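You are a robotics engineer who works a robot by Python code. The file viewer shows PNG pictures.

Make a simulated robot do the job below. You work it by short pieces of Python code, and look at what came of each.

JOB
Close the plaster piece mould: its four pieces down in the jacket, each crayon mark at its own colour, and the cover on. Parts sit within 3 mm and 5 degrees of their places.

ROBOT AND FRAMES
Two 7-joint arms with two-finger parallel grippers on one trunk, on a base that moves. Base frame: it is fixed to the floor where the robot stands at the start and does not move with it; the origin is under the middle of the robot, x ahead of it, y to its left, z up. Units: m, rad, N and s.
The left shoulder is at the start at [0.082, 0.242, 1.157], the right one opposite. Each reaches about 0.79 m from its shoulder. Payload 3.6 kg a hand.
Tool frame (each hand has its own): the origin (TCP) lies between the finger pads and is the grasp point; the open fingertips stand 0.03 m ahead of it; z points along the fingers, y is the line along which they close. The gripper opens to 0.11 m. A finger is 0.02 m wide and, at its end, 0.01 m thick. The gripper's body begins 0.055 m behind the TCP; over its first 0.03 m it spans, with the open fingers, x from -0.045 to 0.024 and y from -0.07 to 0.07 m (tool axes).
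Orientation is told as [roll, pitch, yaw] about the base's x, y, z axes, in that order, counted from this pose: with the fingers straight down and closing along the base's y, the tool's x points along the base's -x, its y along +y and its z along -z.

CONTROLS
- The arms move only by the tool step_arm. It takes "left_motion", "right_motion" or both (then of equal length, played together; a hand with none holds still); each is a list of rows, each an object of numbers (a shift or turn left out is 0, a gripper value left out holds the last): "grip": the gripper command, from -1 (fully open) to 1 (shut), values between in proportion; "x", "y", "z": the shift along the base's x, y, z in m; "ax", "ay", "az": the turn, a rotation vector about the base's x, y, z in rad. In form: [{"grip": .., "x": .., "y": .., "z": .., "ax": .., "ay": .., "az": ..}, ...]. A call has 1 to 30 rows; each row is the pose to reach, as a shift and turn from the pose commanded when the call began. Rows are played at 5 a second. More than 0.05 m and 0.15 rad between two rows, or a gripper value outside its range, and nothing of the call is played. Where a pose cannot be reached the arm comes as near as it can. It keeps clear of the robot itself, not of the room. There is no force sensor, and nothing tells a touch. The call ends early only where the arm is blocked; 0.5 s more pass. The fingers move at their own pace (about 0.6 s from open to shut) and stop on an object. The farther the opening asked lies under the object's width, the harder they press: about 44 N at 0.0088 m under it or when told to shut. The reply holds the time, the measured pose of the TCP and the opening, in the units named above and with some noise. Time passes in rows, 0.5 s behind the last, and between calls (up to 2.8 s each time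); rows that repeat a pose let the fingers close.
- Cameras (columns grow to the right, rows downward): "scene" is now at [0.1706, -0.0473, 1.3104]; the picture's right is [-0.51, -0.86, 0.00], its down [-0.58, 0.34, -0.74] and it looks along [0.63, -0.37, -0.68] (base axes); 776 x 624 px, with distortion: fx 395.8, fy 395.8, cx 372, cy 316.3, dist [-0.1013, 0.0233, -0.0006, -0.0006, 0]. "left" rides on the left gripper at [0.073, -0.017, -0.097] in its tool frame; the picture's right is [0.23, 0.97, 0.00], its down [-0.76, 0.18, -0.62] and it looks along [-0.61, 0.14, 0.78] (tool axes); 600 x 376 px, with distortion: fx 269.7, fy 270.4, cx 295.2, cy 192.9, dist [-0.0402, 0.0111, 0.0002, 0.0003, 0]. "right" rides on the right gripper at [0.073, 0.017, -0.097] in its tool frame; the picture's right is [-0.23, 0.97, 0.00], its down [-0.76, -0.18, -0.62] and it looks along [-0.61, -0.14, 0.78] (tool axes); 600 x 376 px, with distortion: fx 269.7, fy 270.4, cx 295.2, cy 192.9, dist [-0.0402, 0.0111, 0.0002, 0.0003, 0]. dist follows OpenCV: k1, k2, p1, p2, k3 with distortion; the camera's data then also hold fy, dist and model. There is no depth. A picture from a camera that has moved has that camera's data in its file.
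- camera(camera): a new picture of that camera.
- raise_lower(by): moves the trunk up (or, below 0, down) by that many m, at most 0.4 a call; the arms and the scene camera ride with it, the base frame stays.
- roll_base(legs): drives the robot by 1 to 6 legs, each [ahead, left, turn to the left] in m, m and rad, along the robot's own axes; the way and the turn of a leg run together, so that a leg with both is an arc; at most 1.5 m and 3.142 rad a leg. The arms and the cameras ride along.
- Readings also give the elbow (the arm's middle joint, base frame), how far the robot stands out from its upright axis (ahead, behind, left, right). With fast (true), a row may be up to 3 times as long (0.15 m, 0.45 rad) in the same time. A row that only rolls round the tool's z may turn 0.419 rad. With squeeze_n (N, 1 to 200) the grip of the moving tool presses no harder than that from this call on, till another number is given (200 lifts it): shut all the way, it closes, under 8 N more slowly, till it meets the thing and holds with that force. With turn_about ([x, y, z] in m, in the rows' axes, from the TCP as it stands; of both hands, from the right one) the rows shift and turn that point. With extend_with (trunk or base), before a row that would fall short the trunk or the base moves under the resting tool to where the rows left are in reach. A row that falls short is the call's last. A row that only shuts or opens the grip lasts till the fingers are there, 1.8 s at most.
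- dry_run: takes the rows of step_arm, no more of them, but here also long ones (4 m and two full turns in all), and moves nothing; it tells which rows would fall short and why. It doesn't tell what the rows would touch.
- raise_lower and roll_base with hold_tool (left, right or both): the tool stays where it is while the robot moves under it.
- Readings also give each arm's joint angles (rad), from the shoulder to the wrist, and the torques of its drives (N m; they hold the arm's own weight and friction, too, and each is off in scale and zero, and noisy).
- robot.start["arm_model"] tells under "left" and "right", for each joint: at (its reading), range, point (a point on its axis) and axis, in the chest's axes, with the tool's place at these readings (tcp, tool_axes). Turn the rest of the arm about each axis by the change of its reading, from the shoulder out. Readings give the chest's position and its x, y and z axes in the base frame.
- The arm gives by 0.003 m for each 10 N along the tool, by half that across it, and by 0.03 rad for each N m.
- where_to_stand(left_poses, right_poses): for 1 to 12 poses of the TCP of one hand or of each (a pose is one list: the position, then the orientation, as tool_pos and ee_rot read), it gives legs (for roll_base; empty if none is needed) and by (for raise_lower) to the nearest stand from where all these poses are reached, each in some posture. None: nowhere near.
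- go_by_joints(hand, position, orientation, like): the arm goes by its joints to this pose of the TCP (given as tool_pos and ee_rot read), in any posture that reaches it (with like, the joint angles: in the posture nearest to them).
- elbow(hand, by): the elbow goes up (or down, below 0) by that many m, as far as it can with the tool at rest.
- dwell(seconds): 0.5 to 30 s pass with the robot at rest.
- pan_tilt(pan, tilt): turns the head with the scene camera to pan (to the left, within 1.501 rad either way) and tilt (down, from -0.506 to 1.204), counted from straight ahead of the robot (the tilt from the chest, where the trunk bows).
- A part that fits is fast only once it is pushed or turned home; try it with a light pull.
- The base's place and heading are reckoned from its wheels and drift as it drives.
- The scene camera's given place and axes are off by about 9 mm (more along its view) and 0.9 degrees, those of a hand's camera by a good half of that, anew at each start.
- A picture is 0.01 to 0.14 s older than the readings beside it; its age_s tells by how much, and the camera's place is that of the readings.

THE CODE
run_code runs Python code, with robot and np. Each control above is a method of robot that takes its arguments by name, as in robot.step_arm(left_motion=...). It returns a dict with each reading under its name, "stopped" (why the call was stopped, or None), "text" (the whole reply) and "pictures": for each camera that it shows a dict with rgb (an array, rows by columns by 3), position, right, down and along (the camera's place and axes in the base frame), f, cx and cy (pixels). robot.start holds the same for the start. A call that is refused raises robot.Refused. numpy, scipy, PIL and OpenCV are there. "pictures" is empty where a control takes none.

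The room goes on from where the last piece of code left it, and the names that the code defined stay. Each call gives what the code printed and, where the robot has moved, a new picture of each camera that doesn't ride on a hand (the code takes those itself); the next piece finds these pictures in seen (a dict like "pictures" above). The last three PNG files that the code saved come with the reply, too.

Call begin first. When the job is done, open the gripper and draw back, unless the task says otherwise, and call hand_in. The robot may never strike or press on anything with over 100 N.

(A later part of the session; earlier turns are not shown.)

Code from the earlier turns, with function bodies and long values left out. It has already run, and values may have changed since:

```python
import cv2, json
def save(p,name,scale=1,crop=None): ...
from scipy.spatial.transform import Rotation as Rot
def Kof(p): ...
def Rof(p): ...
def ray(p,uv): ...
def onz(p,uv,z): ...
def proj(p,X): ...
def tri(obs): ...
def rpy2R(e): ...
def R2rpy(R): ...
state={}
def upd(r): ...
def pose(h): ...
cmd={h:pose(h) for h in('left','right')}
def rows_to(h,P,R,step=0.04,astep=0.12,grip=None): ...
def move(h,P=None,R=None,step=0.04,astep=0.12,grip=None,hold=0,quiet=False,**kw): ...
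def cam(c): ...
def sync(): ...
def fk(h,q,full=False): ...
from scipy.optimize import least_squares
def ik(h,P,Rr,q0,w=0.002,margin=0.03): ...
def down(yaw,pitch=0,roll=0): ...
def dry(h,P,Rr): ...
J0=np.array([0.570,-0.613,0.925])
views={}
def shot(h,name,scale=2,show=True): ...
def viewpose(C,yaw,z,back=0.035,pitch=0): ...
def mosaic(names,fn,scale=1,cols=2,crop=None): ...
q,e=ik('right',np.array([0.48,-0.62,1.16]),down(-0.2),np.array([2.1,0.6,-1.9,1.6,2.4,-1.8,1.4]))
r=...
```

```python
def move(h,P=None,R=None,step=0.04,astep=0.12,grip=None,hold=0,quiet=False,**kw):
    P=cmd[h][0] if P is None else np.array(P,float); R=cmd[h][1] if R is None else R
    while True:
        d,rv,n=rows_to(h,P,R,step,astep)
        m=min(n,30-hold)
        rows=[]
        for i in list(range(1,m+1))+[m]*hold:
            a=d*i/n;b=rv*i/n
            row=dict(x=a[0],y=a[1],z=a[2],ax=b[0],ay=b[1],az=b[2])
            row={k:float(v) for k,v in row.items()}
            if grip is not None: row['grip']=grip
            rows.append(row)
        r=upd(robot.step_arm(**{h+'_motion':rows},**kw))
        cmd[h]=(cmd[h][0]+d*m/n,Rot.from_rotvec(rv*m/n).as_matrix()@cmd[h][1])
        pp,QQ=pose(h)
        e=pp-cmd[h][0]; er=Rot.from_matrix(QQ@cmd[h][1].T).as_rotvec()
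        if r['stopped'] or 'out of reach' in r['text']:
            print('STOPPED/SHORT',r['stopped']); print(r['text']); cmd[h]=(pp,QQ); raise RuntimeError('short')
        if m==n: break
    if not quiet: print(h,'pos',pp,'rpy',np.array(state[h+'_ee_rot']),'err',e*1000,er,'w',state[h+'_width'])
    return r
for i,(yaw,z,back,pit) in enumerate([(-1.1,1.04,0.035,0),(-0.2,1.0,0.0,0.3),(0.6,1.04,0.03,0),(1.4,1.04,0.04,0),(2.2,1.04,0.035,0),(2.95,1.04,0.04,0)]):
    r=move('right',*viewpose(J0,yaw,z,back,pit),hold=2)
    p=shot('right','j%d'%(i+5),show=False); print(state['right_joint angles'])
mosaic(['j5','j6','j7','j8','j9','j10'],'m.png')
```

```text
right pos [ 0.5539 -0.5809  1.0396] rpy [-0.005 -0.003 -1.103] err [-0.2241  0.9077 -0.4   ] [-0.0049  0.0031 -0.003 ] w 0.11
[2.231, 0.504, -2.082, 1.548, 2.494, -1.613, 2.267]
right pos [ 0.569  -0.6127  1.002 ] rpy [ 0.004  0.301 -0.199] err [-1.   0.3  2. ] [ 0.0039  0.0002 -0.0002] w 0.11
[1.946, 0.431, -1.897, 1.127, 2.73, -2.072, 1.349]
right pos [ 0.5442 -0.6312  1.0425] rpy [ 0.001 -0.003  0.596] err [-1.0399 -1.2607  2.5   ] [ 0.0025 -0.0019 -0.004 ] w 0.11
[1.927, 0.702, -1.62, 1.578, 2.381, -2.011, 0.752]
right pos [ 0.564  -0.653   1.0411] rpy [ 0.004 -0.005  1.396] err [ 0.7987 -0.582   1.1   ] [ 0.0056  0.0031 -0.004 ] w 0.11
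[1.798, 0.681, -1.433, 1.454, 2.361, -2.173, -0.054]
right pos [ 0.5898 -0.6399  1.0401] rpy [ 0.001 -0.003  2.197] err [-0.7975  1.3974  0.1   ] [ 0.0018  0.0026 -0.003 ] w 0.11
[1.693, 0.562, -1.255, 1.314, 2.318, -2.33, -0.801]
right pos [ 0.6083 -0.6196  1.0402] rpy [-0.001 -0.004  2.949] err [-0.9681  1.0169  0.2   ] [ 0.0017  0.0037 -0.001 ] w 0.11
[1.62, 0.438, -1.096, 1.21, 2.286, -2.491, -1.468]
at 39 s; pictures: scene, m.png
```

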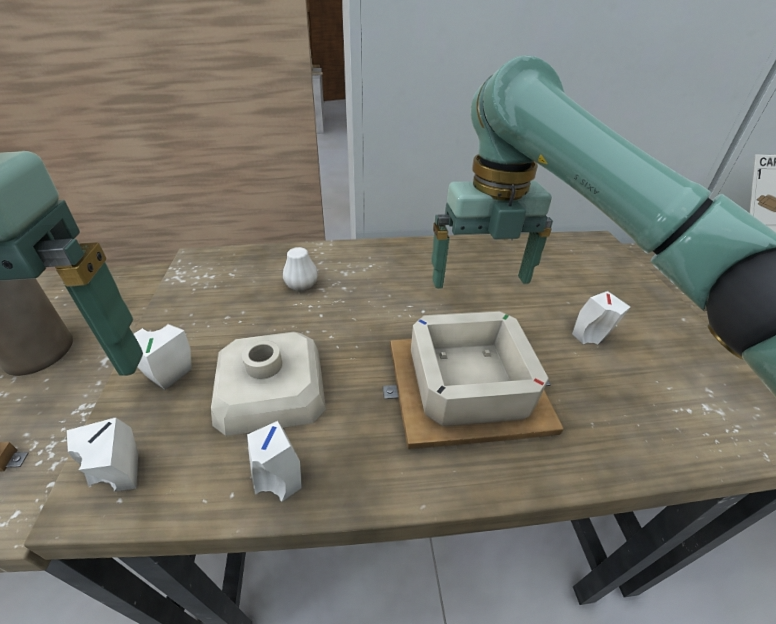

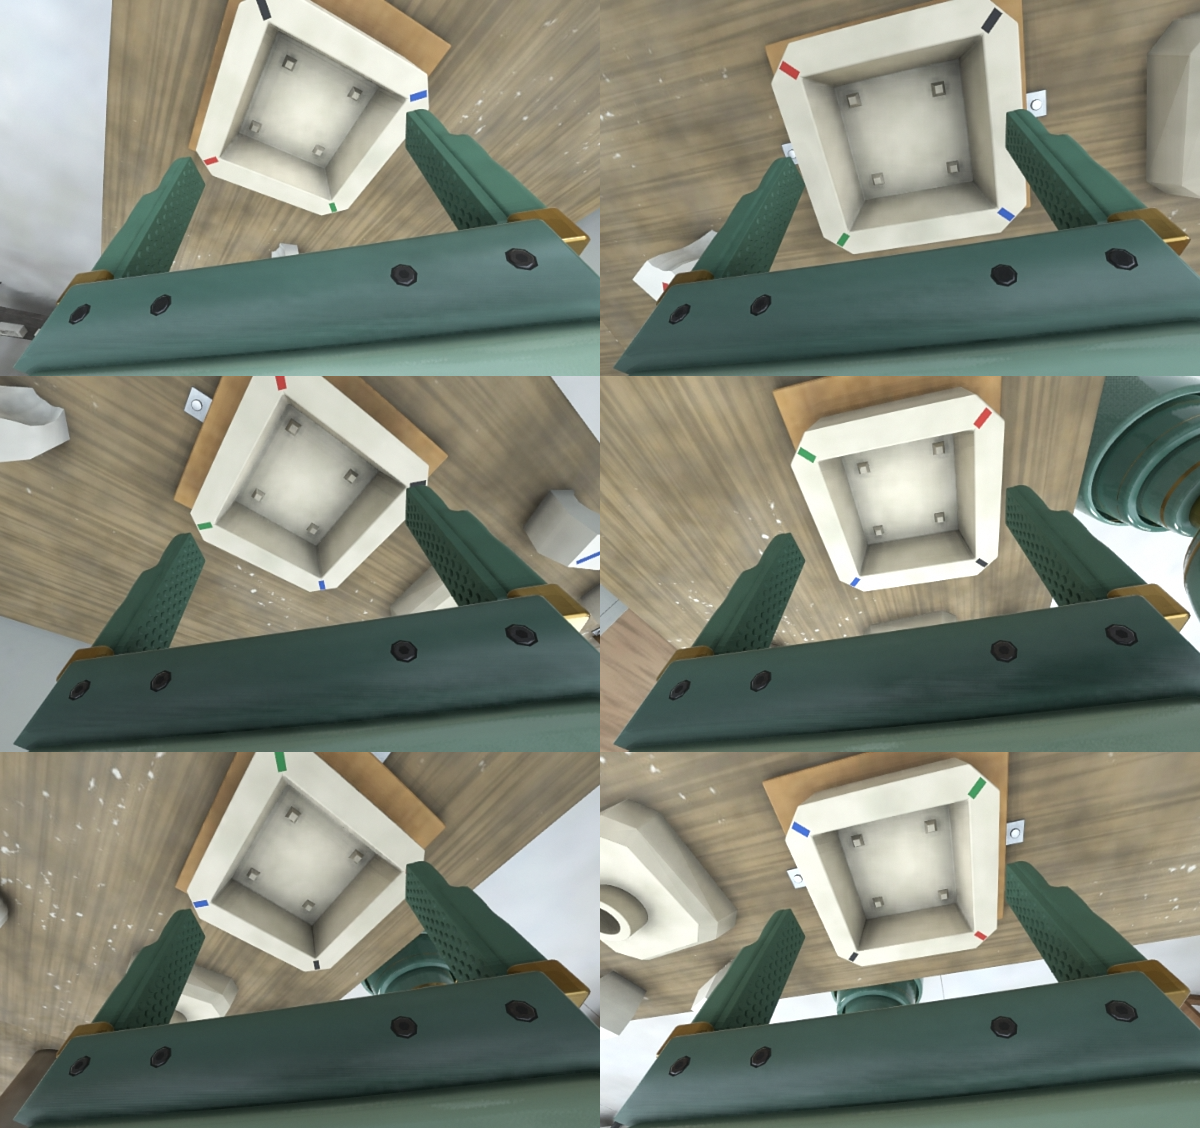

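```python
from scipy import ndimage as ndi
calib={'right':np.zeros(6),'left':np.zeros(6),'scene':np.zeros(6)}
def corr(p,c=None):
    c=calib[p['hand']] if c is None else c
    Rc=Rof(p); q=dict(p)
    q['position']=np.array(p['position'])+Rc@c[:3]
    Rn=Rc@Rot.from_rotvec(c[3:6]).as_matrix()
    q['right'],q['down'],q['along']=Rn.T
    return q
def markmask(rgb,col):
    a=rgb.astype(float); r_,g_,b_=a[...,0],a[...,1],a[...,2]
    if col=='red': return (r_-np.maximum(g_,b_)>60)&(abs(g_-b_)<25)
    if col=='blue': return (b_-np.maximum(r_,g_)>40)
    if col=='green': return (g_-r_>35)&(g_-b_>25)
    if col=='black': return (a.max(2)<115)&(b_>=g_-3)&(abs(r_-g_)<14)
def findmark(p,col,uv,rad=16):
    m=markmask(p['rgb'],col); lab,n=ndi.label(m)
    best=None
    for i in range(1,n+1):
        ys,xs=np.nonzero(lab==i)
        if len(ys)<12 or len(ys)>1500: continue
        d=np.hypot(xs.mean()-uv[0],ys.mean()-uv[1])
        if d<rad and (best is None or d<best[0]): best=(d,i,ys,xs)
    if best is None: return None
    _,i,ys,xs=best
    if ys.min()<2 or xs.min()<2 or xs.max()>p['rgb'].shape[1]-3: return None
    g=p['rgb'].astype(float).mean(2); mm=lab==i
    d2=ndi.binary_dilation(mm,iterations=2); ring=ndi.binary_dilation(mm,iterations=3)&~d2
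    bg=np.median(g[ring]); fg=np.percentile(g[mm],30)
    d1=ndi.binary_dilation(mm,iterations=1)
    w=np.clip((bg-g)/(bg-fg),0,1)*d1
    Y,X=np.mgrid[:g.shape[0],:g.shape[1]]
    return np.array([(w*X).sum(),(w*Y).sum()])/w.sum()
JM=dict(blue=[0.6482,-0.5626,0.925],black=[0.5193,-0.5336,0.925],red=[0.4912,-0.6644,0.925],green=[0.6212,-0.6909,0.925])
obs=[]
for k in range(11):
    p=views['j%d'%k]
    for c in JM:
        uv=findmark(p,c,proj(p,JM[c])[0],30)
        if uv is not None and not(k==7 and c=='black'): obs.append(('j%d'%k,c,uv))
print(len(obs))
cols=list(JM)
def res(x):
    out=[]
    for n,c,uv in obs:
        X=x[6:].reshape(4,3)[cols.index(c)]
        out.append(proj(corr(views[n],x[:6]),X)[0]-uv)
    return np.r_[np.ravel(out),x[:3]/0.004*0.6,x[3:6]/0.008*0.6]
s=least_squares(res,np.r_[np.zeros(6),np.ravel([JM[c] for c in cols])],loss='soft_l1',x_scale=0.001)
print(s.x[:6],s.x[6:].reshape(4,3))
for o,e in zip(obs,s.fun[:-6].reshape(-1,2)): print(o[0],o[1],o[2].round(1),e.round(1))
print(np.sqrt(np.diag(np.linalg.inv(s.jac.T@s.jac)))*0.6)
```

```text
34
[-0.0008  0.0016  0.002  -0.0026  0.0036  0.0018] [[ 0.6504 -0.5584  0.9206]
 [ 0.5195 -0.5302  0.9208]
 [ 0.491  -0.6616  0.92  ]
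 [ 0.6223 -0.6896  0.9201]]
j0 blue [389.  151.1] [-0.1  0.1]
j0 red [185.   18.5] [0.  0.1]
j0 green [247.5 176.9] [0.1 0. ]
j1 blue [385.3 176.1] [ 0.3 -0.9]
j1 black [383.2  27.8] [ 0.4 -0.9]
j1 red [209.3  69.5] [ 0.1 -1.4]
j1 green [259.1 197.7] [ 0.2 -0.8]
j2 blue [313.3 221.5] [-0.4  0.2]
j2 green [198.6 152.3] [-0.6  0.2]
j3 blue [423.8  99.5] [-0.1  0.3]
j3 red [206.8 167. ] [-0.6  0.5]
j3 green [333.8 214.2] [-0.2  0.2]
j4 blue [422.   81.8] [ 0.3 -2. ]
j4 red [213.4 172.5] [-0.7 -1.5]
j4 green [343.8 208.1] [-0.1 -1.1]
j5 blue [418.   95.4] [0.4 0.8]
j5 red [210.5 160.5] [0.6 0.6]
j5 green [332.6 207. ] [0.5 0.4]
j6 blue [405.7 213.9] [-0.3 -0.3]
j6 black [391.2  20.1] [-0.5  0.3]
j6 red [189.   69.9] [0.  0.1]
j6 green [242.7 239.3] [ 0.1 -0.4]
j7 blue [321.6 208.8] [0.3 0.1]
j7 green [204.4 149.5] [0.2 0.1]
j8 blue [254.6 205.6] [-0.5  0.1]
j8 black [381.3 186.3] [-1.2  0.4]
j8 red [382.3  41.7] [-1.7  0.4]
j8 green [206.4  78.6] [-0.3  0.4]
j9 blue [200.4 151.3] [-0.4  0. ]
j9 black [316.2 212.6] [-0.5 -0.1]
j10 blue [200.3  77. ] [1.1 0.3]
j10 black [253.  204.3] [0.6 0.8]
j10 red [380.1 183.2] [1.3 0.2]
j10 green [376.6  35.7] [1.2 0.1]
[0.001  0.0009 0.0017 0.0037 0.0046 0.0052 0.0007 0.0007 0.0011 0.0008 0.0008 0.0014 0.0008 0.0007 0.0011 0.0006 0.0007 0.0011]
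at 39 s; pictures: none, as the robot has not moved
```

```python
calib['right']=s.x[:6].copy()
p=corr(views['j8']); save(p,'a.png',2)
def uv_(X):
    x,y,hd=state['robot x, y, heading']; d=np.array(X[:2])-[x,y]
    return np.array([d[0]*np.cos(hd)+d[1]*np.sin(hd),-d[0]*np.sin(hd)+d[1]*np.cos(hd),X[2]])
for z in (0.95,0.9,0.85,0.8,0.7): print(z,uv_(onz(p,(482,84),z)),uv_(onz(p,(470,120),z)))
print(p['position'],uv_(p['position']))
p=corr(views['j10']); save(p,'b.png',2)
for n,X in dict(black=[0.5714,-0.1194,0],green=[0.7168,-0.1624,0],blue=[0.512,-0.3167,0],cover=[0.6511,-0.3203,0],red=[0.6091,-0.8912,0],j=[0.5708,-0.61,0]).items(): print(n,uv_(X))
```

```text
0.95 [ 0.4357 -0.2299  0.95  ] [ 0.4391 -0.2035  0.95  ]
0.9 [ 0.4048 -0.2081  0.9   ] [ 0.409  -0.1748  0.9   ]
0.85 [ 0.3738 -0.1863  0.85  ] [ 0.3789 -0.146   0.85  ]
0.8 [ 0.3428 -0.1646  0.8   ] [ 0.3488 -0.1173  0.8   ]
0.7 [ 0.2808 -0.121   0.7   ] [ 0.2886 -0.0598  0.7   ]
[ 0.5357 -0.7202  1.1387] [ 0.5527 -0.312   1.1387]
black [0.4712 0.2843 0.    ]
green [0.6222 0.2703 0.    ]
blue [0.4512 0.0792 0.    ]
cover [0.5884 0.1027 0.    ]
red [ 0.6578 -0.4656  0.    ]
j [ 0.5657 -0.1971  0.    ]
at 39 s; pictures: a.png, b.png
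```

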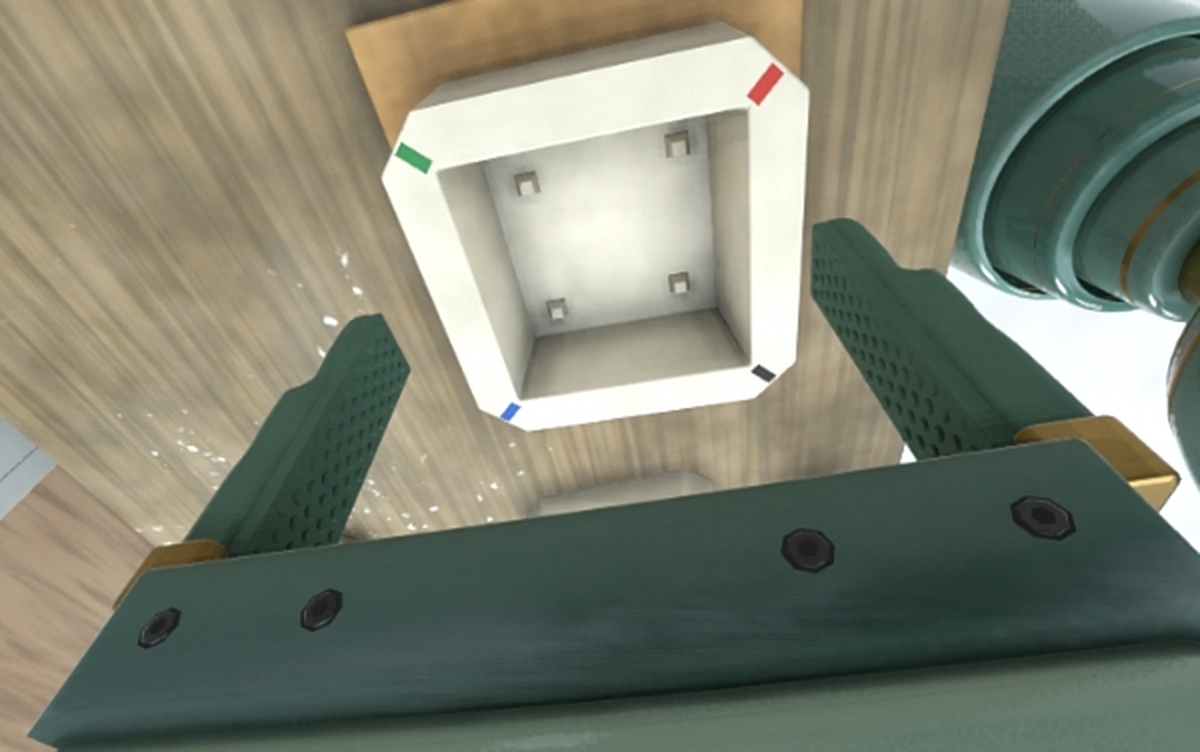

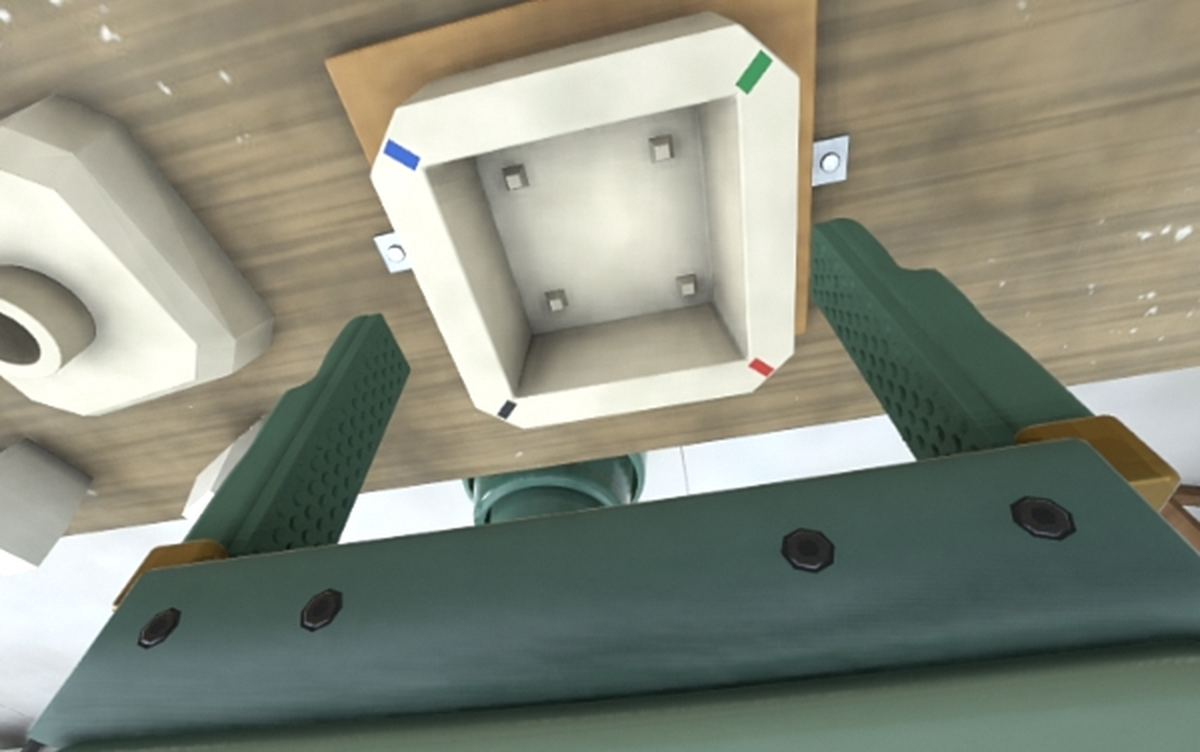

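```python
try:
    r=robot.where_to_stand(right_poses=[[0.609,-0.891,0.92,0,0,-0.2],[0.57,-0.61,0.93,0,0,-0.2],[0.65,-0.32,0.93,0,0,-0.2]],left_poses=[[0.717,-0.162,0.92,0,0,-0.2],[0.57,-0.61,0.93,0,0,-0.2]]); print(r['text'])
except robot.Refused as ex: print(ex)
r=move('right',[0.52,-0.66,1.08],down(2.3,-0.45),hold=1)
p=shot('right','t0')
```

```text
legs: [[0.15, 0.0, 0.0]]
by: 0.0
STOPPED/SHORT None
time_s: 40.5
left_tool_pos: [0.4526, -0.1948, 1.1614]
left_ee_rot: [-0.002, -0.007, -0.194]
left_width: 0.1099
left_joint angles: [2.681, 0.803, -1.974, 2.119, 2.845, -1.859, 1.761]
left_joint torques: [8.26, -4.12, 6.21, -2.35, 0.06, 0.1, -0.07]
left_elbow: [0.373, 0.0831, 1.3448]
right_tool_pos: [0.5401, -0.6524, 1.0707]
right_ee_rot: [-0.027, -0.347, 2.438]
right_width: 0.11
right_joint angles: [1.838, 0.663, -1.433, 1.253, 2.861, -2.438, -1.004]
right_joint torques: [11.97, -0.28, 7.58, -0.27, 0.27, 0.1, -0.03]
right_elbow: [0.3144, -0.779, 1.1897]
right hand out of reach, approached as far as the arm can: row 6 (row 6: joint 5 at its end (1 is at the shoulder); short by 0.008 m and 0.052 rad)
right joints allow a turn about the tool's z of: [4.189, -1.92]
trunk travel left (down, up): [-0.277, 0.486]
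robot x, y, heading: [0.054, -0.307, -0.195]
stands out: [0.647, 0.3, 0.519, 0.48]
chest position: [0.1191, -0.3229, 1.1623]
chest axes: [[0.9663, -0.1931, -0.1705], [0.1959, 0.9806, -0.0002], [0.1672, -0.0332, 0.9854]]
head pan, tilt: [-0.099, 0.7]
Traceback (most recent call last):
  File "code14", line 5, in <module>
    r=move('right',[0.52,-0.66,1.08],down(2.3,-0.45),hold=1)
  File "code11", line 19, in move
    print('STOPPED/SHORT',r['stopped']); print(r['text']); cmd[h]=(pp,QQ); raise RuntimeError('short')
                                                                           ^^^^^^^^^^^^^^^^^^^^^^^^^^^
RuntimeError: short
at 40 s; pictures: scene
```

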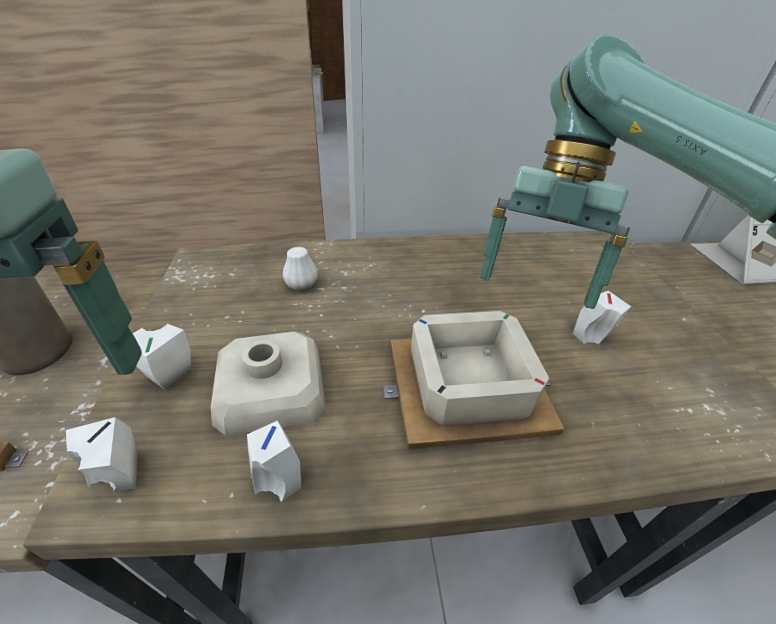

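```python
p=shot('right','t0')
p=corr(p); im=cv2.resize(p['rgb'],None,fx=2,fy=2,interpolation=cv2.INTER_CUBIC)
def rob2w(a,l,z):
    x,y,hd=state['robot x, y, heading']; return np.array([x+a*np.cos(hd)-l*np.sin(hd),y+a*np.sin(hd)+l*np.cos(hd),z])
for a in (0.0,0.1,0.2,0.3):
    pts=proj(p,[rob2w(a,l,0.845) for l in np.linspace(-0.15,0.15,7)])*2
    cv2.polylines(im,[pts.astype(np.int32)],False,(255,0,0),1); cv2.putText(im,str(a),tuple(pts[0].astype(int)),0,0.5,(255,0,0))
save(im,'t0.png')
```

```text
at 40 s; pictures: t0.png
```

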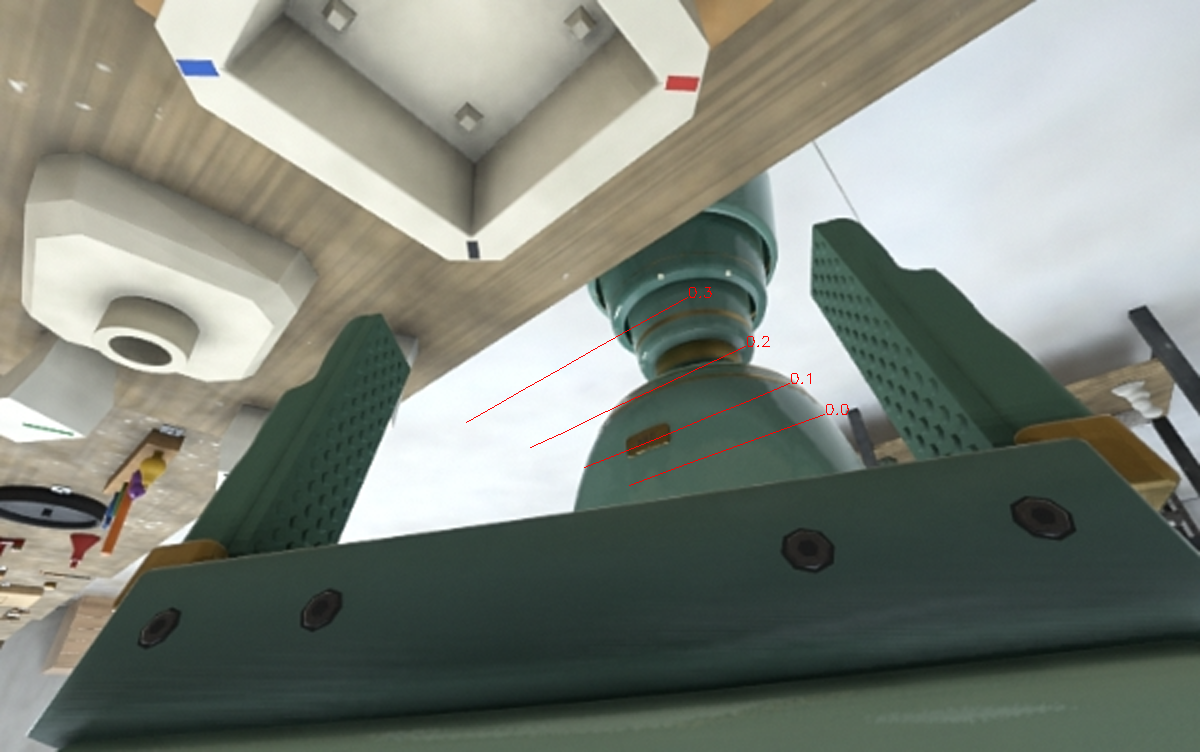

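```python
def Rz(a): return Rot.from_euler('z',a).as_matrix()
def gripmask(p):
    a=cv2.GaussianBlur(p['rgb'],(0,0),0.8).astype(float)
    m=(a[...,1]-a[...,0]>12)&(a[...,2]-a[...,0]>4)&(a[...,1]>=a[...,2]-4)
    m=ndi.binary_opening(m,iterations=2); return ndi.binary_dilation(m,iterations=4)
def occluded(o,X,tris):
    if len(tris)==0: return np.zeros(len(X),bool)
    D=X-o; e1=tris[:,1]-tris[:,0]; e2=tris[:,2]-tris[:,0]; s_=o-tris[:,0]
    h=np.cross(D[:,None],e2[None]); a=(h*e1).sum(2); a=np.where(abs(a)<1e-14,1e-14,a)
    u=(h*s_).sum(2)/a; q=np.cross(s_,e1); v=(D@q.T)/a; t=(q*e2).sum(1)[None]/a
    Ld=np.linalg.norm(D,axis=1)[:,None]
    return ((u>=0)&(v>=0)&(u+v<=1)&(t>0)&(t<1-0.0006/Ld)).any(1)
def fan(poly): return [[poly[0],poly[i],poly[i+1]] for i in range(1,len(poly)-1)]
def sq(a,z): return np.array([[a,a,z],[-a,a,z],[-a,-a,z],[a,-a,z]])
def octa(b,c,z): return np.array([[b,b-c,z],[b-c,b,z],[-b+c,b,z],[-b,b-c,z],[-b,-b+c,z],[-b+c,-b,z],[b-c,-b,z],[b,-b+c,z]])
def loop(P): return [(P[i],P[(i+1)%len(P)]) for i in range(len(P))]
def band(P,Q): return sum([fan([P[i],P[(i+1)%len(P)],Q[(i+1)%len(P)],Q[i]]) for i in range(len(P))],[])
def jacket_model(d):
    T=sq(d['at'],d['zr']);B=sq(d['ab'],d['zf']);O=octa(d['b'],d['c'],d['zr']); OB=octa(d['b'],d['c'],d['zr']-0.06)
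    E=loop(T)+loop(B)+loop(O)+[(T[i],B[i]) for i in range(4)]
    F=band(T,B)+band(O,OB)
    Rm=Rz(d['yaw']);c=np.array([d['x'],d['y'],0])
    return np.array(E)@Rm.T+c,np.array(F)@Rm.T+c
def gray(p):
    if 'g' not in p:
        p['g']=cv2.GaussianBlur(p['rgb'].astype(np.float32),(0,0),0.6); p['gm']=gripmask(p)
    return p['g']
def find_edges(p,E,F,rng_,spacing=4,minstr=4):
    G=gray(p); out=[]; H,W=G.shape[:2]
    ks=[];ts=[]
    for k,(A,B) in enumerate(E):
        if (A-p['position'])@p['along']<0.02 or (B-p['position'])@p['along']<0.02: continue
        ab=proj(p,[A,B]); Lp=np.linalg.norm(ab[1]-ab[0])
        if Lp<5 or Lp>900: continue
        n=max(1,int((Lp-4)/spacing)); t=(2+(np.arange(n)+0.5)*(Lp-4)/n)/Lp
        ks+=[k]*n; ts+=list(t)
    if not ks: return []
    ks=np.array(ks);ts=np.array(ts)
    X=E[ks,0]+ts[:,None]*(E[ks,1]-E[ks,0]); vis=~occluded(p['position'],X,F)
    U=proj(p,X); U2=proj(p,X+0.01*(E[ks,1]-E[ks,0])); Tn=U2-U; Tn/=np.linalg.norm(Tn,axis=1)[:,None]; N=np.c_[-Tn[:,1],Tn[:,0]]
    sN=np.arange(-rng_-0.5,rng_+0.51,0.25)
    for i in np.nonzero(vis)[0]:
        u=U[i]
        if not(3<u[0]<W-4 and 3<u[1]<H-4) or p['gm'][int(u[1]),int(u[0])]: continue
        pts=u+sN[None,:,None]*N[i]+np.array([-1.5,0,1.5])[:,None,None]*Tn[i]
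        prof=cv2.remap(G,pts[...,0].astype(np.float32),pts[...,1].astype(np.float32),cv2.INTER_LINEAR,borderMode=cv2.BORDER_REPLICATE).mean(0)
        g=np.linalg.norm(prof[4:]-prof[:-4],axis=1)/1.73; sc=sN[2:-2]
        j=np.argmax(g*np.exp(-0.5*(sc/(rng_*0.8))**2))
        while 0<j<len(g)-1 and max(g[j-1],g[j+1])>g[j]: j+=1 if g[j+1]>g[j-1] else -1
        if j==0 or j==len(g)-1 or g[j]<minstr: continue
        lo,hi=max(0,j-3),min(len(g),j+4); w=np.clip(g[lo:hi]-0.6*g[j],0,None); off=(w*sc[lo:hi]).sum()/w.sum()
        out.append((ks[i],ts[i],*(u+off*N[i]),*N[i],min(1,g[j]/12)))
    return np.array(out)
def projf(p,X):
    c=(X-p['position'])@np.array([p['right'],p['down'],p['along']]).T
    x=c[:,0]/c[:,2];y=c[:,1]/c[:,2];r2=x*x+y*y;k1,k2,p1,p2,_=p['dist']
    f=1+k1*r2+k2*r2*r2
    return np.c_[p['f']*(x*f+2*p1*x*y+p2*(r2+2*x*x))+p['cx'],p['fy']*(y*f+p1*(r2+2*y*y)+2*p2*x*y)+p['cy']]
def fit(model,d,free,names,rngs=(5,3,2),nuis=True,cal=None,sp=0.0005,sr=0.002,prior={},verbose=True,extra=None,minstr=4):
    d=dict(d); nv=len(names); nu=np.zeros((nv,6)); nf=len(free)
    c0=calib[cal].copy() if cal else None; cc=None if c0 is None else c0.copy()
    for n in names: gray(views[n])
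    def cams(nu,cc): return [corr(views[n],(cc if views[n]['hand']==cal else calib[views[n]['hand']])+nu[i]) for i,n in enumerate(names)]
    for rg_ in rngs:
        E,F=model(d); ob=[find_edges(p,E,F if extra is None else np.vstack([F,extra]),rg_,minstr=minstr) for p in cams(nu,cc)]
        def unpack(x):
            dd=dict(d); dd.update(zip(free,x[:nf])); k=nf
            n_=x[k:k+6*nv].reshape(nv,6) if nuis else nu
            return dd,n_,(x[-6:] if cal else None)
        def res(x):
            dd,n_,c_=unpack(x); E,_=model(dd); out=[]
            for p,o in zip(cams(n_,c_),ob):
                if len(o)==0: continue
                k=o[:,0].astype(int); X=E[k,0]+o[:,1:2]*(E[k,1]-E[k,0])
                e=((projf(p,X)-o[:,2:4])*o[:,4:6]).sum(1)
                out.append(np.sign(e)*np.sqrt(np.log1p((e/0.5)**2))*o[:,6]*0.7)
            if nuis:
                for i,n in enumerate(names):
                    k_=8 if views[n]['hand']=='scene' else 1
                    out.append(n_[i]/np.r_[[sp]*3,[sr]*3]/k_)
            if cal: out.append(c_/np.r_[[0.003]*3,[0.006]*3])
            for k,(m_,s_) in prior.items(): out.append([(dd[k]-m_)/s_])
            return np.concatenate(out)
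        x0=np.r_[[d[k] for k in free],nu.ravel() if nuis else [],cc if cal else []]
        s=least_squares(res,x0,x_scale=0.001,max_nfev=25,diff_step=None)
        d,nu,cc=unpack(s.x)
    sd=np.sqrt(np.diag(np.linalg.pinv(s.jac.T@s.jac)))
    if verbose:
        print('n',[len(o) for o in ob],'rms',np.sqrt(np.mean(s.fun**2)).round(3))
        print(', '.join('%s %.4f(%.4f)'%(k,d[k],sd[i]) for i,k in enumerate(free)))
        if cal: print('cal',cc,sd[-6:])
    return d,cams(nu,cc),cc
def overlay(p,EF,scale=3,crop=None,col=(255,0,0),hidden=False):
    E,F=EF
    im=cv2.resize(p['rgb'],None,fx=scale,fy=scale,interpolation=cv2.INTER_CUBIC)
    t=np.linspace(0,1,14)[None,:,None]; X=(E[:,0:1]+t*(E[:,1:2]-E[:,0:1])).reshape(-1,3)
    vis=~occluded(p['position'],X,F) if not hidden else np.ones(len(X),bool)
    U=(projf(p,X)+0.5)*scale-0.5
    for u in U[vis]:
        if abs(u).max()<1e4: cv2.circle(im,(int(round(u[0])),int(round(u[1]))),1,col,-1)
    if crop:
        c=U.mean(0).astype(int); w=crop//2; im=cv2.copyMakeBorder(im,crop,crop,crop,crop,0); c=np.clip(c,-w,[im.shape[1]-2*crop+w,im.shape[0]-2*crop+w])+crop
        im=im[c[1]-w:c[1]+w,c[0]-w:c[0]+w]
    return im
p=corr(views['j8'])
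print([onz(p,np.array(u)/2,0.9205) for u in [(437,172),(748,108),(750,366),(521,400),(740,37),(808,90)]])
print(tri([(corr(views['j8']),(717/2,308/2)),(corr(views['j10']),(533/2,335/2)),(corr(views['t0']),(475/2,163/2))]))
```

```text
[array([ 0.6162, -0.6811,  0.9205]), array([ 0.4974, -0.6558,  0.9205]), array([ 0.5233, -0.5367,  0.9205]), array([ 0.6404, -0.5628,  0.9205]), array([ 0.4947, -0.6792,  0.9205]), array([ 0.4755, -0.6533,  0.9205])]
(array([ 0.5292, -0.5463,  0.8725]), [array([-0.5, -0.9]), array([-0.3,  0.2]), array([-0.1,  0.8])])
at 40 s; pictures: none, as the robot has not moved
```

```python
import time; t0=time.time()
JD=dict(x=0.5708,y=-0.610,yaw=-0.212,zr=0.9205,zf=0.8725,at=0.0605,ab=0.053,b=0.081,c=0.016)
JD,cs,cc=fit(jacket_model,JD,list(JD),['j%d'%i for i in range(11)]+['t0'],cal='right')
print(time.time()-t0)
mosaic([overlay(cs[i],jacket_model(JD),2,560) for i in (1,6,8,9)],'m.png')
```

```text
n [352, 389, 384, 357, 355, 339, 447, 379, 365, 379, 366, 264] rms 0.345
x 0.5706(0.0002), y -0.6096(0.0002), yaw -0.2057(0.0041), zr 0.9210(0.0015), zf 0.8752(0.0017), at 0.0606(0.0004), ab 0.0521(0.0003), b 0.0827(0.0005), c 0.0206(0.0001)
cal [-0.0014  0.0014  0.0022 -0.0046  0.0075 -0.0028] [0.0005 0.0009 0.0013 0.001  0.0026 0.0032]
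40.70687413215637
at 40 s; pictures: m.png
```

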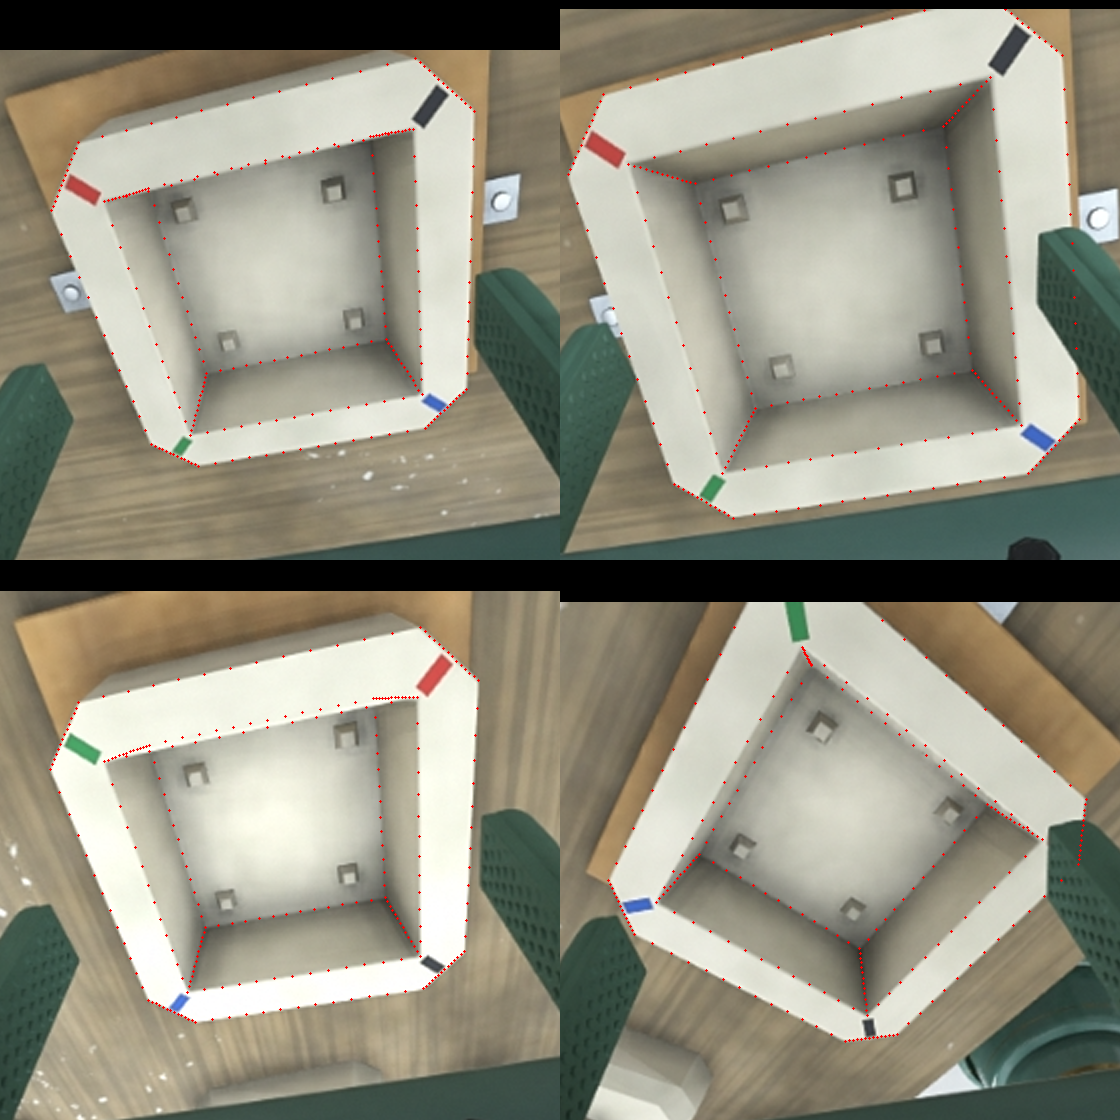

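```python
calib['right']=cc.copy()
r=move('right',[0.50,-0.70,1.09],down(1.4),hold=1)
r=upd(robot.roll_base(legs=[[0.12,0,0]])); print(r['text']); sync()
RP=np.array([0.603,-0.885,0.92])
for i,(yaw,z,back,pit) in enumerate([(1.4,1.02,0.02,0),(0.4,1.02,0.02,0),(-0.6,1.02,0.03,0),(-1.4,1.02,0.03,0)]):
    r=move('right',*viewpose(RP,yaw,z,back,pit),hold=2)
    p=shot('right','r%d'%(i),show=False); print(state['right_joint angles'])
mosaic(['r0','r1','r2','r3'],'m.png',2,crop=(150,0,450,240))
```

```text
right pos [ 0.4987 -0.7018  1.089 ] rpy [-0.001  0.     1.4  ] err [-1.3 -1.8 -1. ] [-0.0002 -0.001   0.    ] w 0.11
time_s: 45.0
left_tool_pos: [0.5693, -0.2191, 1.1623]
left_ee_rot: [-0.001, -0.008, -0.196]
left_width: 0.1099
left_joint angles: [2.681, 0.803, -1.974, 2.119, 2.845, -1.859, 1.761]
left_joint torques: [7.98, -3.14, 6.32, -2.64, -0.01, 0.2, -0.01]
left_elbow: [0.4868, 0.0602, 1.3415]
right_tool_pos: [0.6144, -0.725, 1.0909]
right_ee_rot: [-0.002, 0.0, 1.402]
right_width: 0.11
right_joint angles: [2.059, 0.915, -1.632, 1.665, 2.538, -2.166, -0.08]
right_joint torques: [8.95, -0.88, 8.65, -0.77, -0.1, 0.1, 0.01]
right_elbow: [0.3604, -0.8521, 1.2245]
trunk travel left (down, up): [-0.276, 0.487]
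robot x, y, heading: [0.1747, -0.3306, -0.198]
stands out: [0.579, 0.311, 0.519, 0.539]
chest position: [0.2341, -0.3463, 1.163]
chest axes: [[0.9664, -0.1929, -0.1697], [0.1958, 0.9807, 0.0], [0.1664, -0.0332, 0.9855]]
head pan, tilt: [-0.099, 0.7]
right pos [ 0.6008 -0.9027  1.02  ] rpy [-0.002  0.     1.402] err [1.1993 2.009  0.    ] [-0.0003 -0.002   0.002 ] w 0.11
[1.808, 1.112, -1.506, 1.333, 2.285, -2.098, -0.663]
right pos [ 0.585  -0.8922  1.0204] rpy [-0.002 -0.001  0.399] err [0.4212 0.5884 0.4   ] [-0.0015 -0.0017 -0.001 ] w 0.11
[1.936, 1.168, -1.684, 1.449, 2.309, -2.018, 0.354]
right pos [ 0.5793 -0.8671  1.0192] rpy [ 0.     0.001 -0.6  ] err [ 1.0601  0.9607 -0.8   ] [ 0.0006  0.0008 -0.    ] w 0.11
[2.033, 1.178, -1.81, 1.557, 2.321, -1.96, 1.41]
right pos [ 0.5983 -0.8557  1.0192] rpy [-0.001  0.002 -1.402] err [ 0.399  -0.2635 -0.8   ] [ 0.0018  0.0013 -0.002 ] w 0.11
[2.126, 1.094, -1.958, 1.508, 2.344, -1.871, 2.176]
at 54 s; pictures: scene, m.png
```

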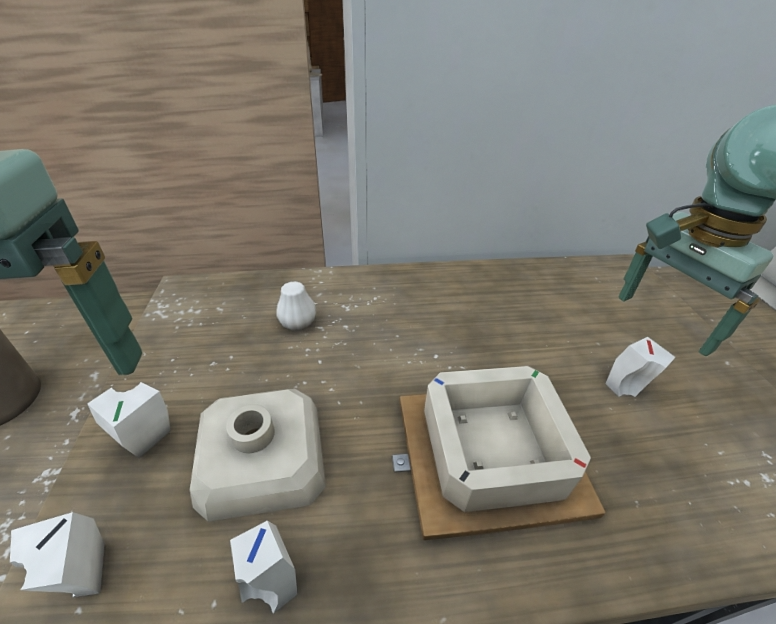

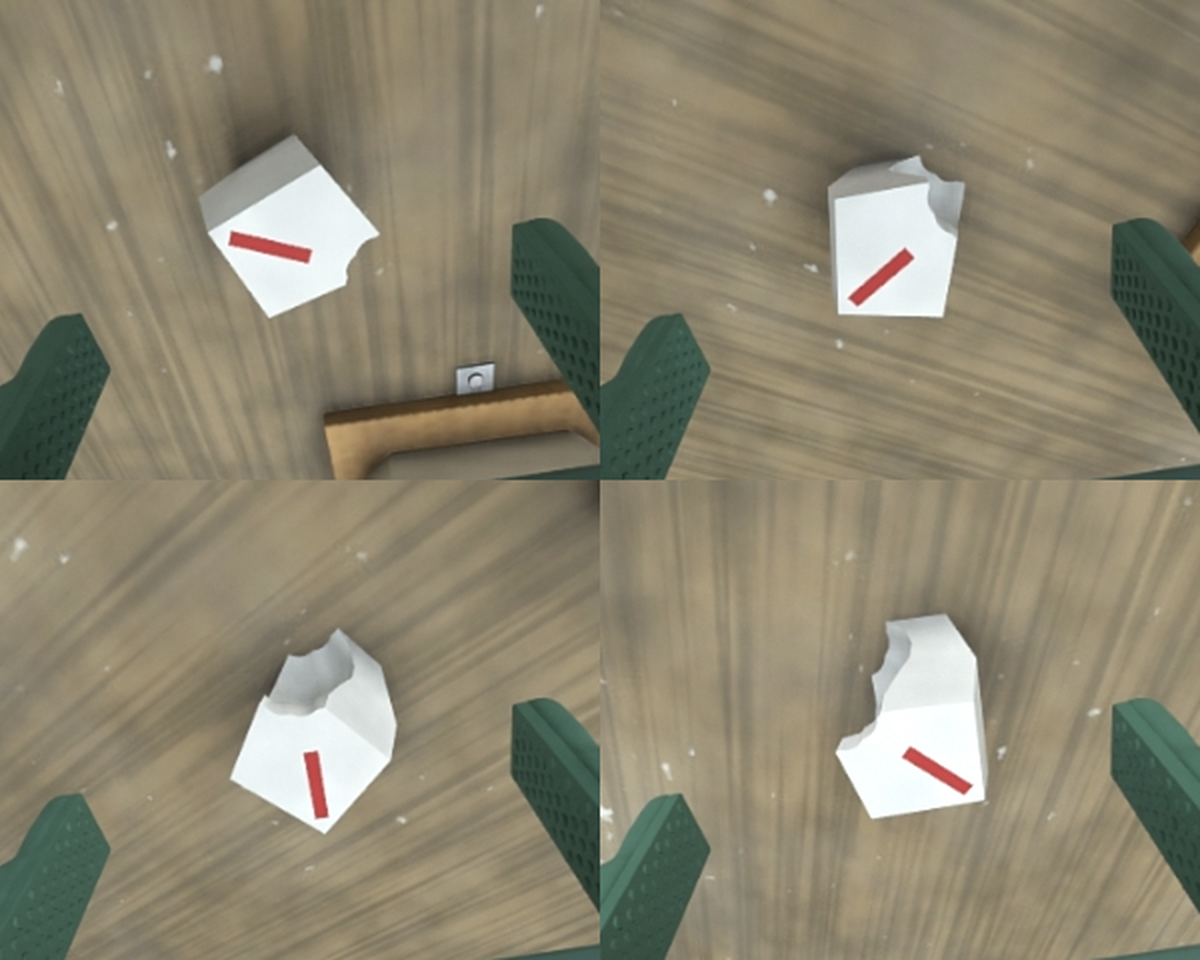

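```python
def mpx(u,v,crop=(150,0,450,240),scale=2,cols=2):
    w=(crop[2]-crop[0])*scale;h=(crop[3]-crop[1])*scale
    i=int(v//h)*cols+int(u//w); return i,((u%w+0.5)/scale-0.5+crop[0],(v%h+0.5)/scale-0.5+crop[1])
def mtri(names,pts,**kw):
    return tri([(corr(views[names[mpx(u,v,**kw)[0]]]),mpx(u,v,**kw)[1]) for u,v in pts])
nm=['r0','r1','r2','r3']
V={}
for k,pts in dict(C=[(208,233),(838,313),(325,833),(985,800)],A=[(319,165),(835,198),(230,778),(873,818)],a=[(379,235),(928,183),(265,696),(836,752)],b=[(346,284),(956,236),(325,703),(878,711)],B=[(270,318),(943,317),(390,759),(976,703)],
  Bm=[(397,725),(976,657)],Bb=[(381,665),(945,615)],bb=[(963,182),(338,629),(886,622)],ab=[(919,156),(288,657)],Am=[(296,135),(829,186)]).items():
    V[k],e=mtri(nm,pts); print(k,V[k],e)
ex=V['C']-V['B'];ey=V['C']-V['A']; print(np.linalg.norm(ex),np.linalg.norm(ey),np.degrees(np.arccos(ex@ey/np.linalg.norm(ex)/np.linalg.norm(ey))))
ex[2]=0;ex/=np.linalg.norm(ex);ey=np.cross([0,0,1],ex)
print(np.arctan2(ex[1],ex[0]))
for k in V: print(k,np.array([(V[k]-V['C'])@ex,(V[k]-V['C'])@ey,V[k][2]]))
```

```text
C [ 0.6357 -0.9048  0.9176] [array([-0.9, -0.2]), array([1.1, 0.1]), array([-0.9,  0.7]), array([-0.4, -0.6])]
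A [ 0.5874 -0.912   0.9169] [array([-0.7, -0.3]), array([0.8, 0.3]), array([-0.6,  0.6]), array([-0.5, -0.5])]
a [ 0.5753 -0.8783  0.9166] [array([-0.8,  0. ]), array([ 2.1, -0.6]), array([-2.5,  3.2]), array([-0.1, -2.3])]
b [ 0.5935 -0.8633  0.9166] [array([-0.4, -0.3]), array([ 1.8, -0.3]), array([-1.5,  1.5]), array([ 0.5, -0.9])]
B [ 0.6292 -0.8611  0.9183] [array([-1.1,  0.3]), array([ 0.6, -0.3]), array([-0.7,  1.3]), array([-1.3, -1.3])]
Bm [ 0.6336 -0.8543  0.8883] [array([-0.1,  0.4]), array([-0.2, -0.4])]
Bb [ 0.6242 -0.8478  0.8436] [array([-0.4,  1. ]), array([-0.4, -1. ])]
bb [ 0.597  -0.8516  0.837 ] [array([0.5, 0.1]), array([-1. ,  0.5]), array([ 0.4, -0.6])]
ab [ 0.5883 -0.877   0.8377] [array([-0. ,  0.1]), array([-0.1, -0.1])]
Am [ 0.5934 -0.917   0.8867] [array([-0.2,  0.4]), array([-0.2, -0.3])]
0.04427148136445166 0.048903994402684274 89.98168445198046
-1.4230225976293158
C [0.     0.     0.9176]
A [-0.     -0.0489  0.9169]
a [-0.0351 -0.0559  0.9166]
b [-0.0472 -0.0356  0.9166]
B [-0.0443 -0.      0.9183]
Bm [-0.0503  0.0053  0.8883]
Bb [-0.0581 -0.003   0.8436]
bb [-0.0584 -0.0305  0.837 ]
ab [-0.0345 -0.0428  0.8377]
Am [ 0.0058 -0.0436  0.8867]
at 54 s; pictures: none, as the robot has not moved
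```

```python
RP=np.array([0.607,-0.885,0.90])
def lookpose(T,yaw,elev,dist,h='right',ang=0.40):
    # camera looks at T from elevation elev; T sits 'ang' rad off the tool's z
    pit=-(np.pi/2-elev-ang); Rr=down(yaw,pit)
    dcam=np.array([np.cos(yaw)*np.cos(elev),np.sin(yaw)*np.cos(elev),-np.sin(elev)])
    c=np.array(T)-dist*dcam; off=np.array([0.073,0.017 if h=='right' else -0.017,-0.097])
    return c-Rr@off,Rr
for i,(yaw,el) in enumerate([(-0.7,0.75),(0.3,0.7)]):
    P,Rr=lookpose(RP,yaw,el,0.24); print(P,P+0.03*Rr[:,2])
    r=move('right',P,Rr,hold=2); p=shot('right','r%d'%(i+4),show=False)
mosaic(['r4','r5'],'m.png',3,crop=(200,20,400,220))
print(dry('left',rob2w(0.30,0.50,1.12),down(0.6)))
```

```text
[ 0.543  -0.8533  1.0049] [ 0.5524 -0.8612  0.9775]
right pos [ 0.544  -0.8523  1.0035] rpy [ 0.002 -0.417 -0.698] err [ 0.9937  1.0256 -1.3748] [0.0038 0.0017 0.0028] w 0.11
[ 0.5408 -0.9233  1.0013] [ 0.5538 -0.9192  0.9745]
right pos [ 0.5417 -0.9226  1.0013] rpy [-0.002 -0.468  0.305] err [0.8537 0.6585 0.0224] [-0.0025  0.0021  0.0041] w 0.11
left hand would fall short: row 4, 5, 6, 7, 8, 9 (row 4: joint 1, 5 at its end (1 is at the shoulder); short by 0.012 m and 0.035 rad; another posture of the arm reaches the last pose; with extend_with the robot looks for a place from which the rows are in reach)
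at 59 s; pictures: scene, m.png
```

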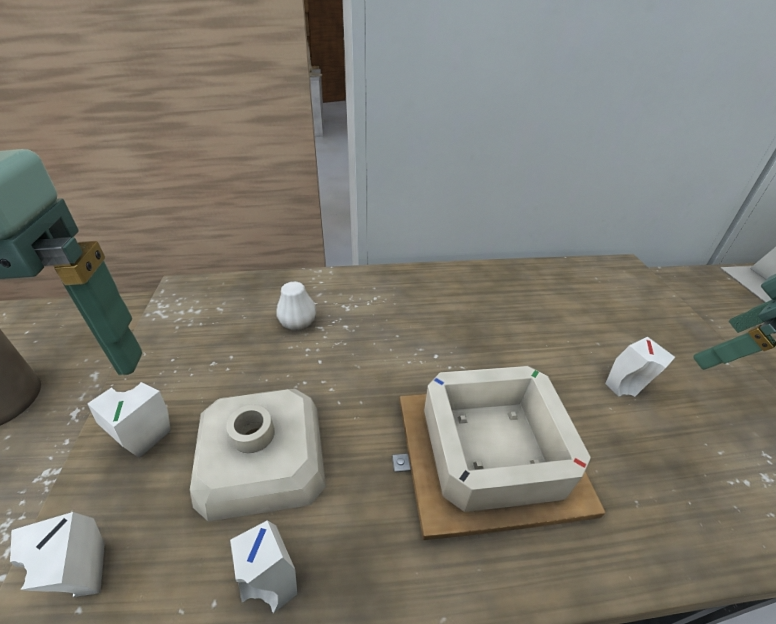

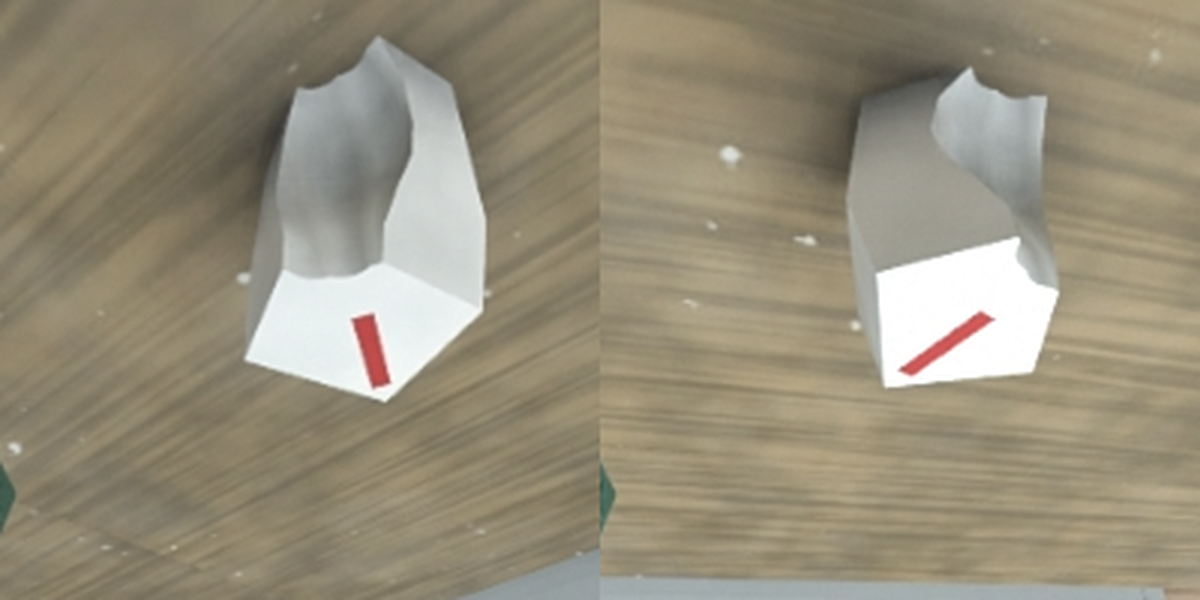

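```python
ZK=np.array([0,0.010,0.022,0.034,0.046,0.058,0.069,0.080])
def piece_local(d):
    H=d['H'];zm=d['zm']
    def hw(z): return np.interp(z,[0,zm,H],[d['h0'],d['h1'],d['h2']])
    def sA(x,z): return d['oA']+x*np.tan(d['pA'])+(z-0.04)*np.tan(d['lA'])
    def sB(y,z): return d['oB']+y*np.tan(d['pB'])+(z-0.04)*np.tan(d['lB'])
    zs=[0,zm,H]
    C=np.array([[hw(z),hw(z),z] for z in zs]);A=np.array([[hw(z),sA(hw(z),z),z] for z in zs]);B=np.array([[sB(hw(z),z),hw(z),z] for z in zs])
    zk=ZK*H/0.08; rk=np.array([d['r%d'%i] for i in range(len(ZK))])
    def inner(s_,ph,z,r):
        c=s_(0,z);m=np.tan(ph);a_=1+m*m
        t=(-c*m+np.sqrt(max(1e-8,c*c*m*m-a_*(c*c-r*r))))/a_
        return t,c+m*t
    a=np.array([[*inner(sA,d['pA'],z,r),z] for z,r in zip(zk,rk)]);b=np.array([[*inner(sB,d['pB'],z,r)[::-1],z] for z,r in zip(zk,rk)])
    arcs=[]
    for i in range(len(zk)):
        t=np.linspace(np.arctan2(a[i,1],a[i,0]),np.arctan2(b[i,1],b[i,0]),6); arcs.append(np.c_[rk[i]*np.cos(t),rk[i]*np.sin(t),np.full(6,zk[i])])
    return C,A,B,a,b,np.array(arcs)
def pT(d):
    return Rz(d['yaw'])@Rot.from_rotvec([d.get('rx',0),d.get('ry',0),0]).as_matrix(),np.array([d['x'],d['y'],d['z']])
def piece_model(d,cav=True):
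    C,A,B,a,b,arcs=piece_local(d);H=d['H']
    E=[(C[2],A[2]),(C[2],B[2]),(A[2],a[-1]),(B[2],b[-1]),(C[0],A[0]),(C[0],B[0]),(A[0],a[0]),(B[0],b[0])]
    for P in(C,A,B): E+=[(P[0],P[1]),(P[1],P[2])]
    dg=np.array([1,1,0])/2**.5;nn=np.array([-1,1,0])/2**.5;zz=np.array([0,0,H+0.0002])
    E+=loop([dg*d['m0']+nn*d['mw']+zz,dg*d['m1']+nn*d['mw']+zz,dg*d['m1']-nn*d['mw']+zz,dg*d['m0']-nn*d['mw']+zz])
    if cav:
        for P in(a,b,arcs[0],arcs[-1]): E+=[(P[i],P[i+1]) for i in range(len(P)-1)]
    F=fan([C[2],A[2],*arcs[-1],B[2]])+fan([C[0],A[0],*arcs[0],B[0]])
    for P in(A,B):
        for i in(0,1): F+=fan([C[i],P[i],P[i+1],C[i+1]])
    F+=fan([A[1],A[0],*a,A[2]])+fan([B[1],B[0],*b,B[2]])
    for i in range(len(arcs)-1):
        for j in range(5): F+=fan([arcs[i,j],arcs[i,j+1],arcs[i+1,j+1],arcs[i+1,j]])
    Rm,c=pT(d)
    return np.array(E)@Rm.T+c,np.array(F)@Rm.T+c
yaw=-1.423; c=V['C']-Rz(yaw)@np.array([0.054,0.054,0])
PD0=dict(x=c[0],y=c[1],z=0.8375,yaw=yaw,rx=0,ry=0,H=0.08,zm=0.046,h0=0.0516,h1=0.060,h2=0.054,oA=0.002,pA=0.19,lA=-0.17,oB=-0.002,pB=0.08,lB=0.17,m0=0.042,m1=0.072,mw=0.002)
PD0.update({'r%d'%i:v for i,v in enumerate([0.024,0.032,0.035,0.033,0.026,0.02,0.018,0.019])})
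rn=['r%d'%i for i in range(6)]
mosaic([overlay(corr(views[n]),piece_model(PD0),3,400) for n in rn],'m.png',cols=3)
```

```text
at 59 s; pictures: m.png
```

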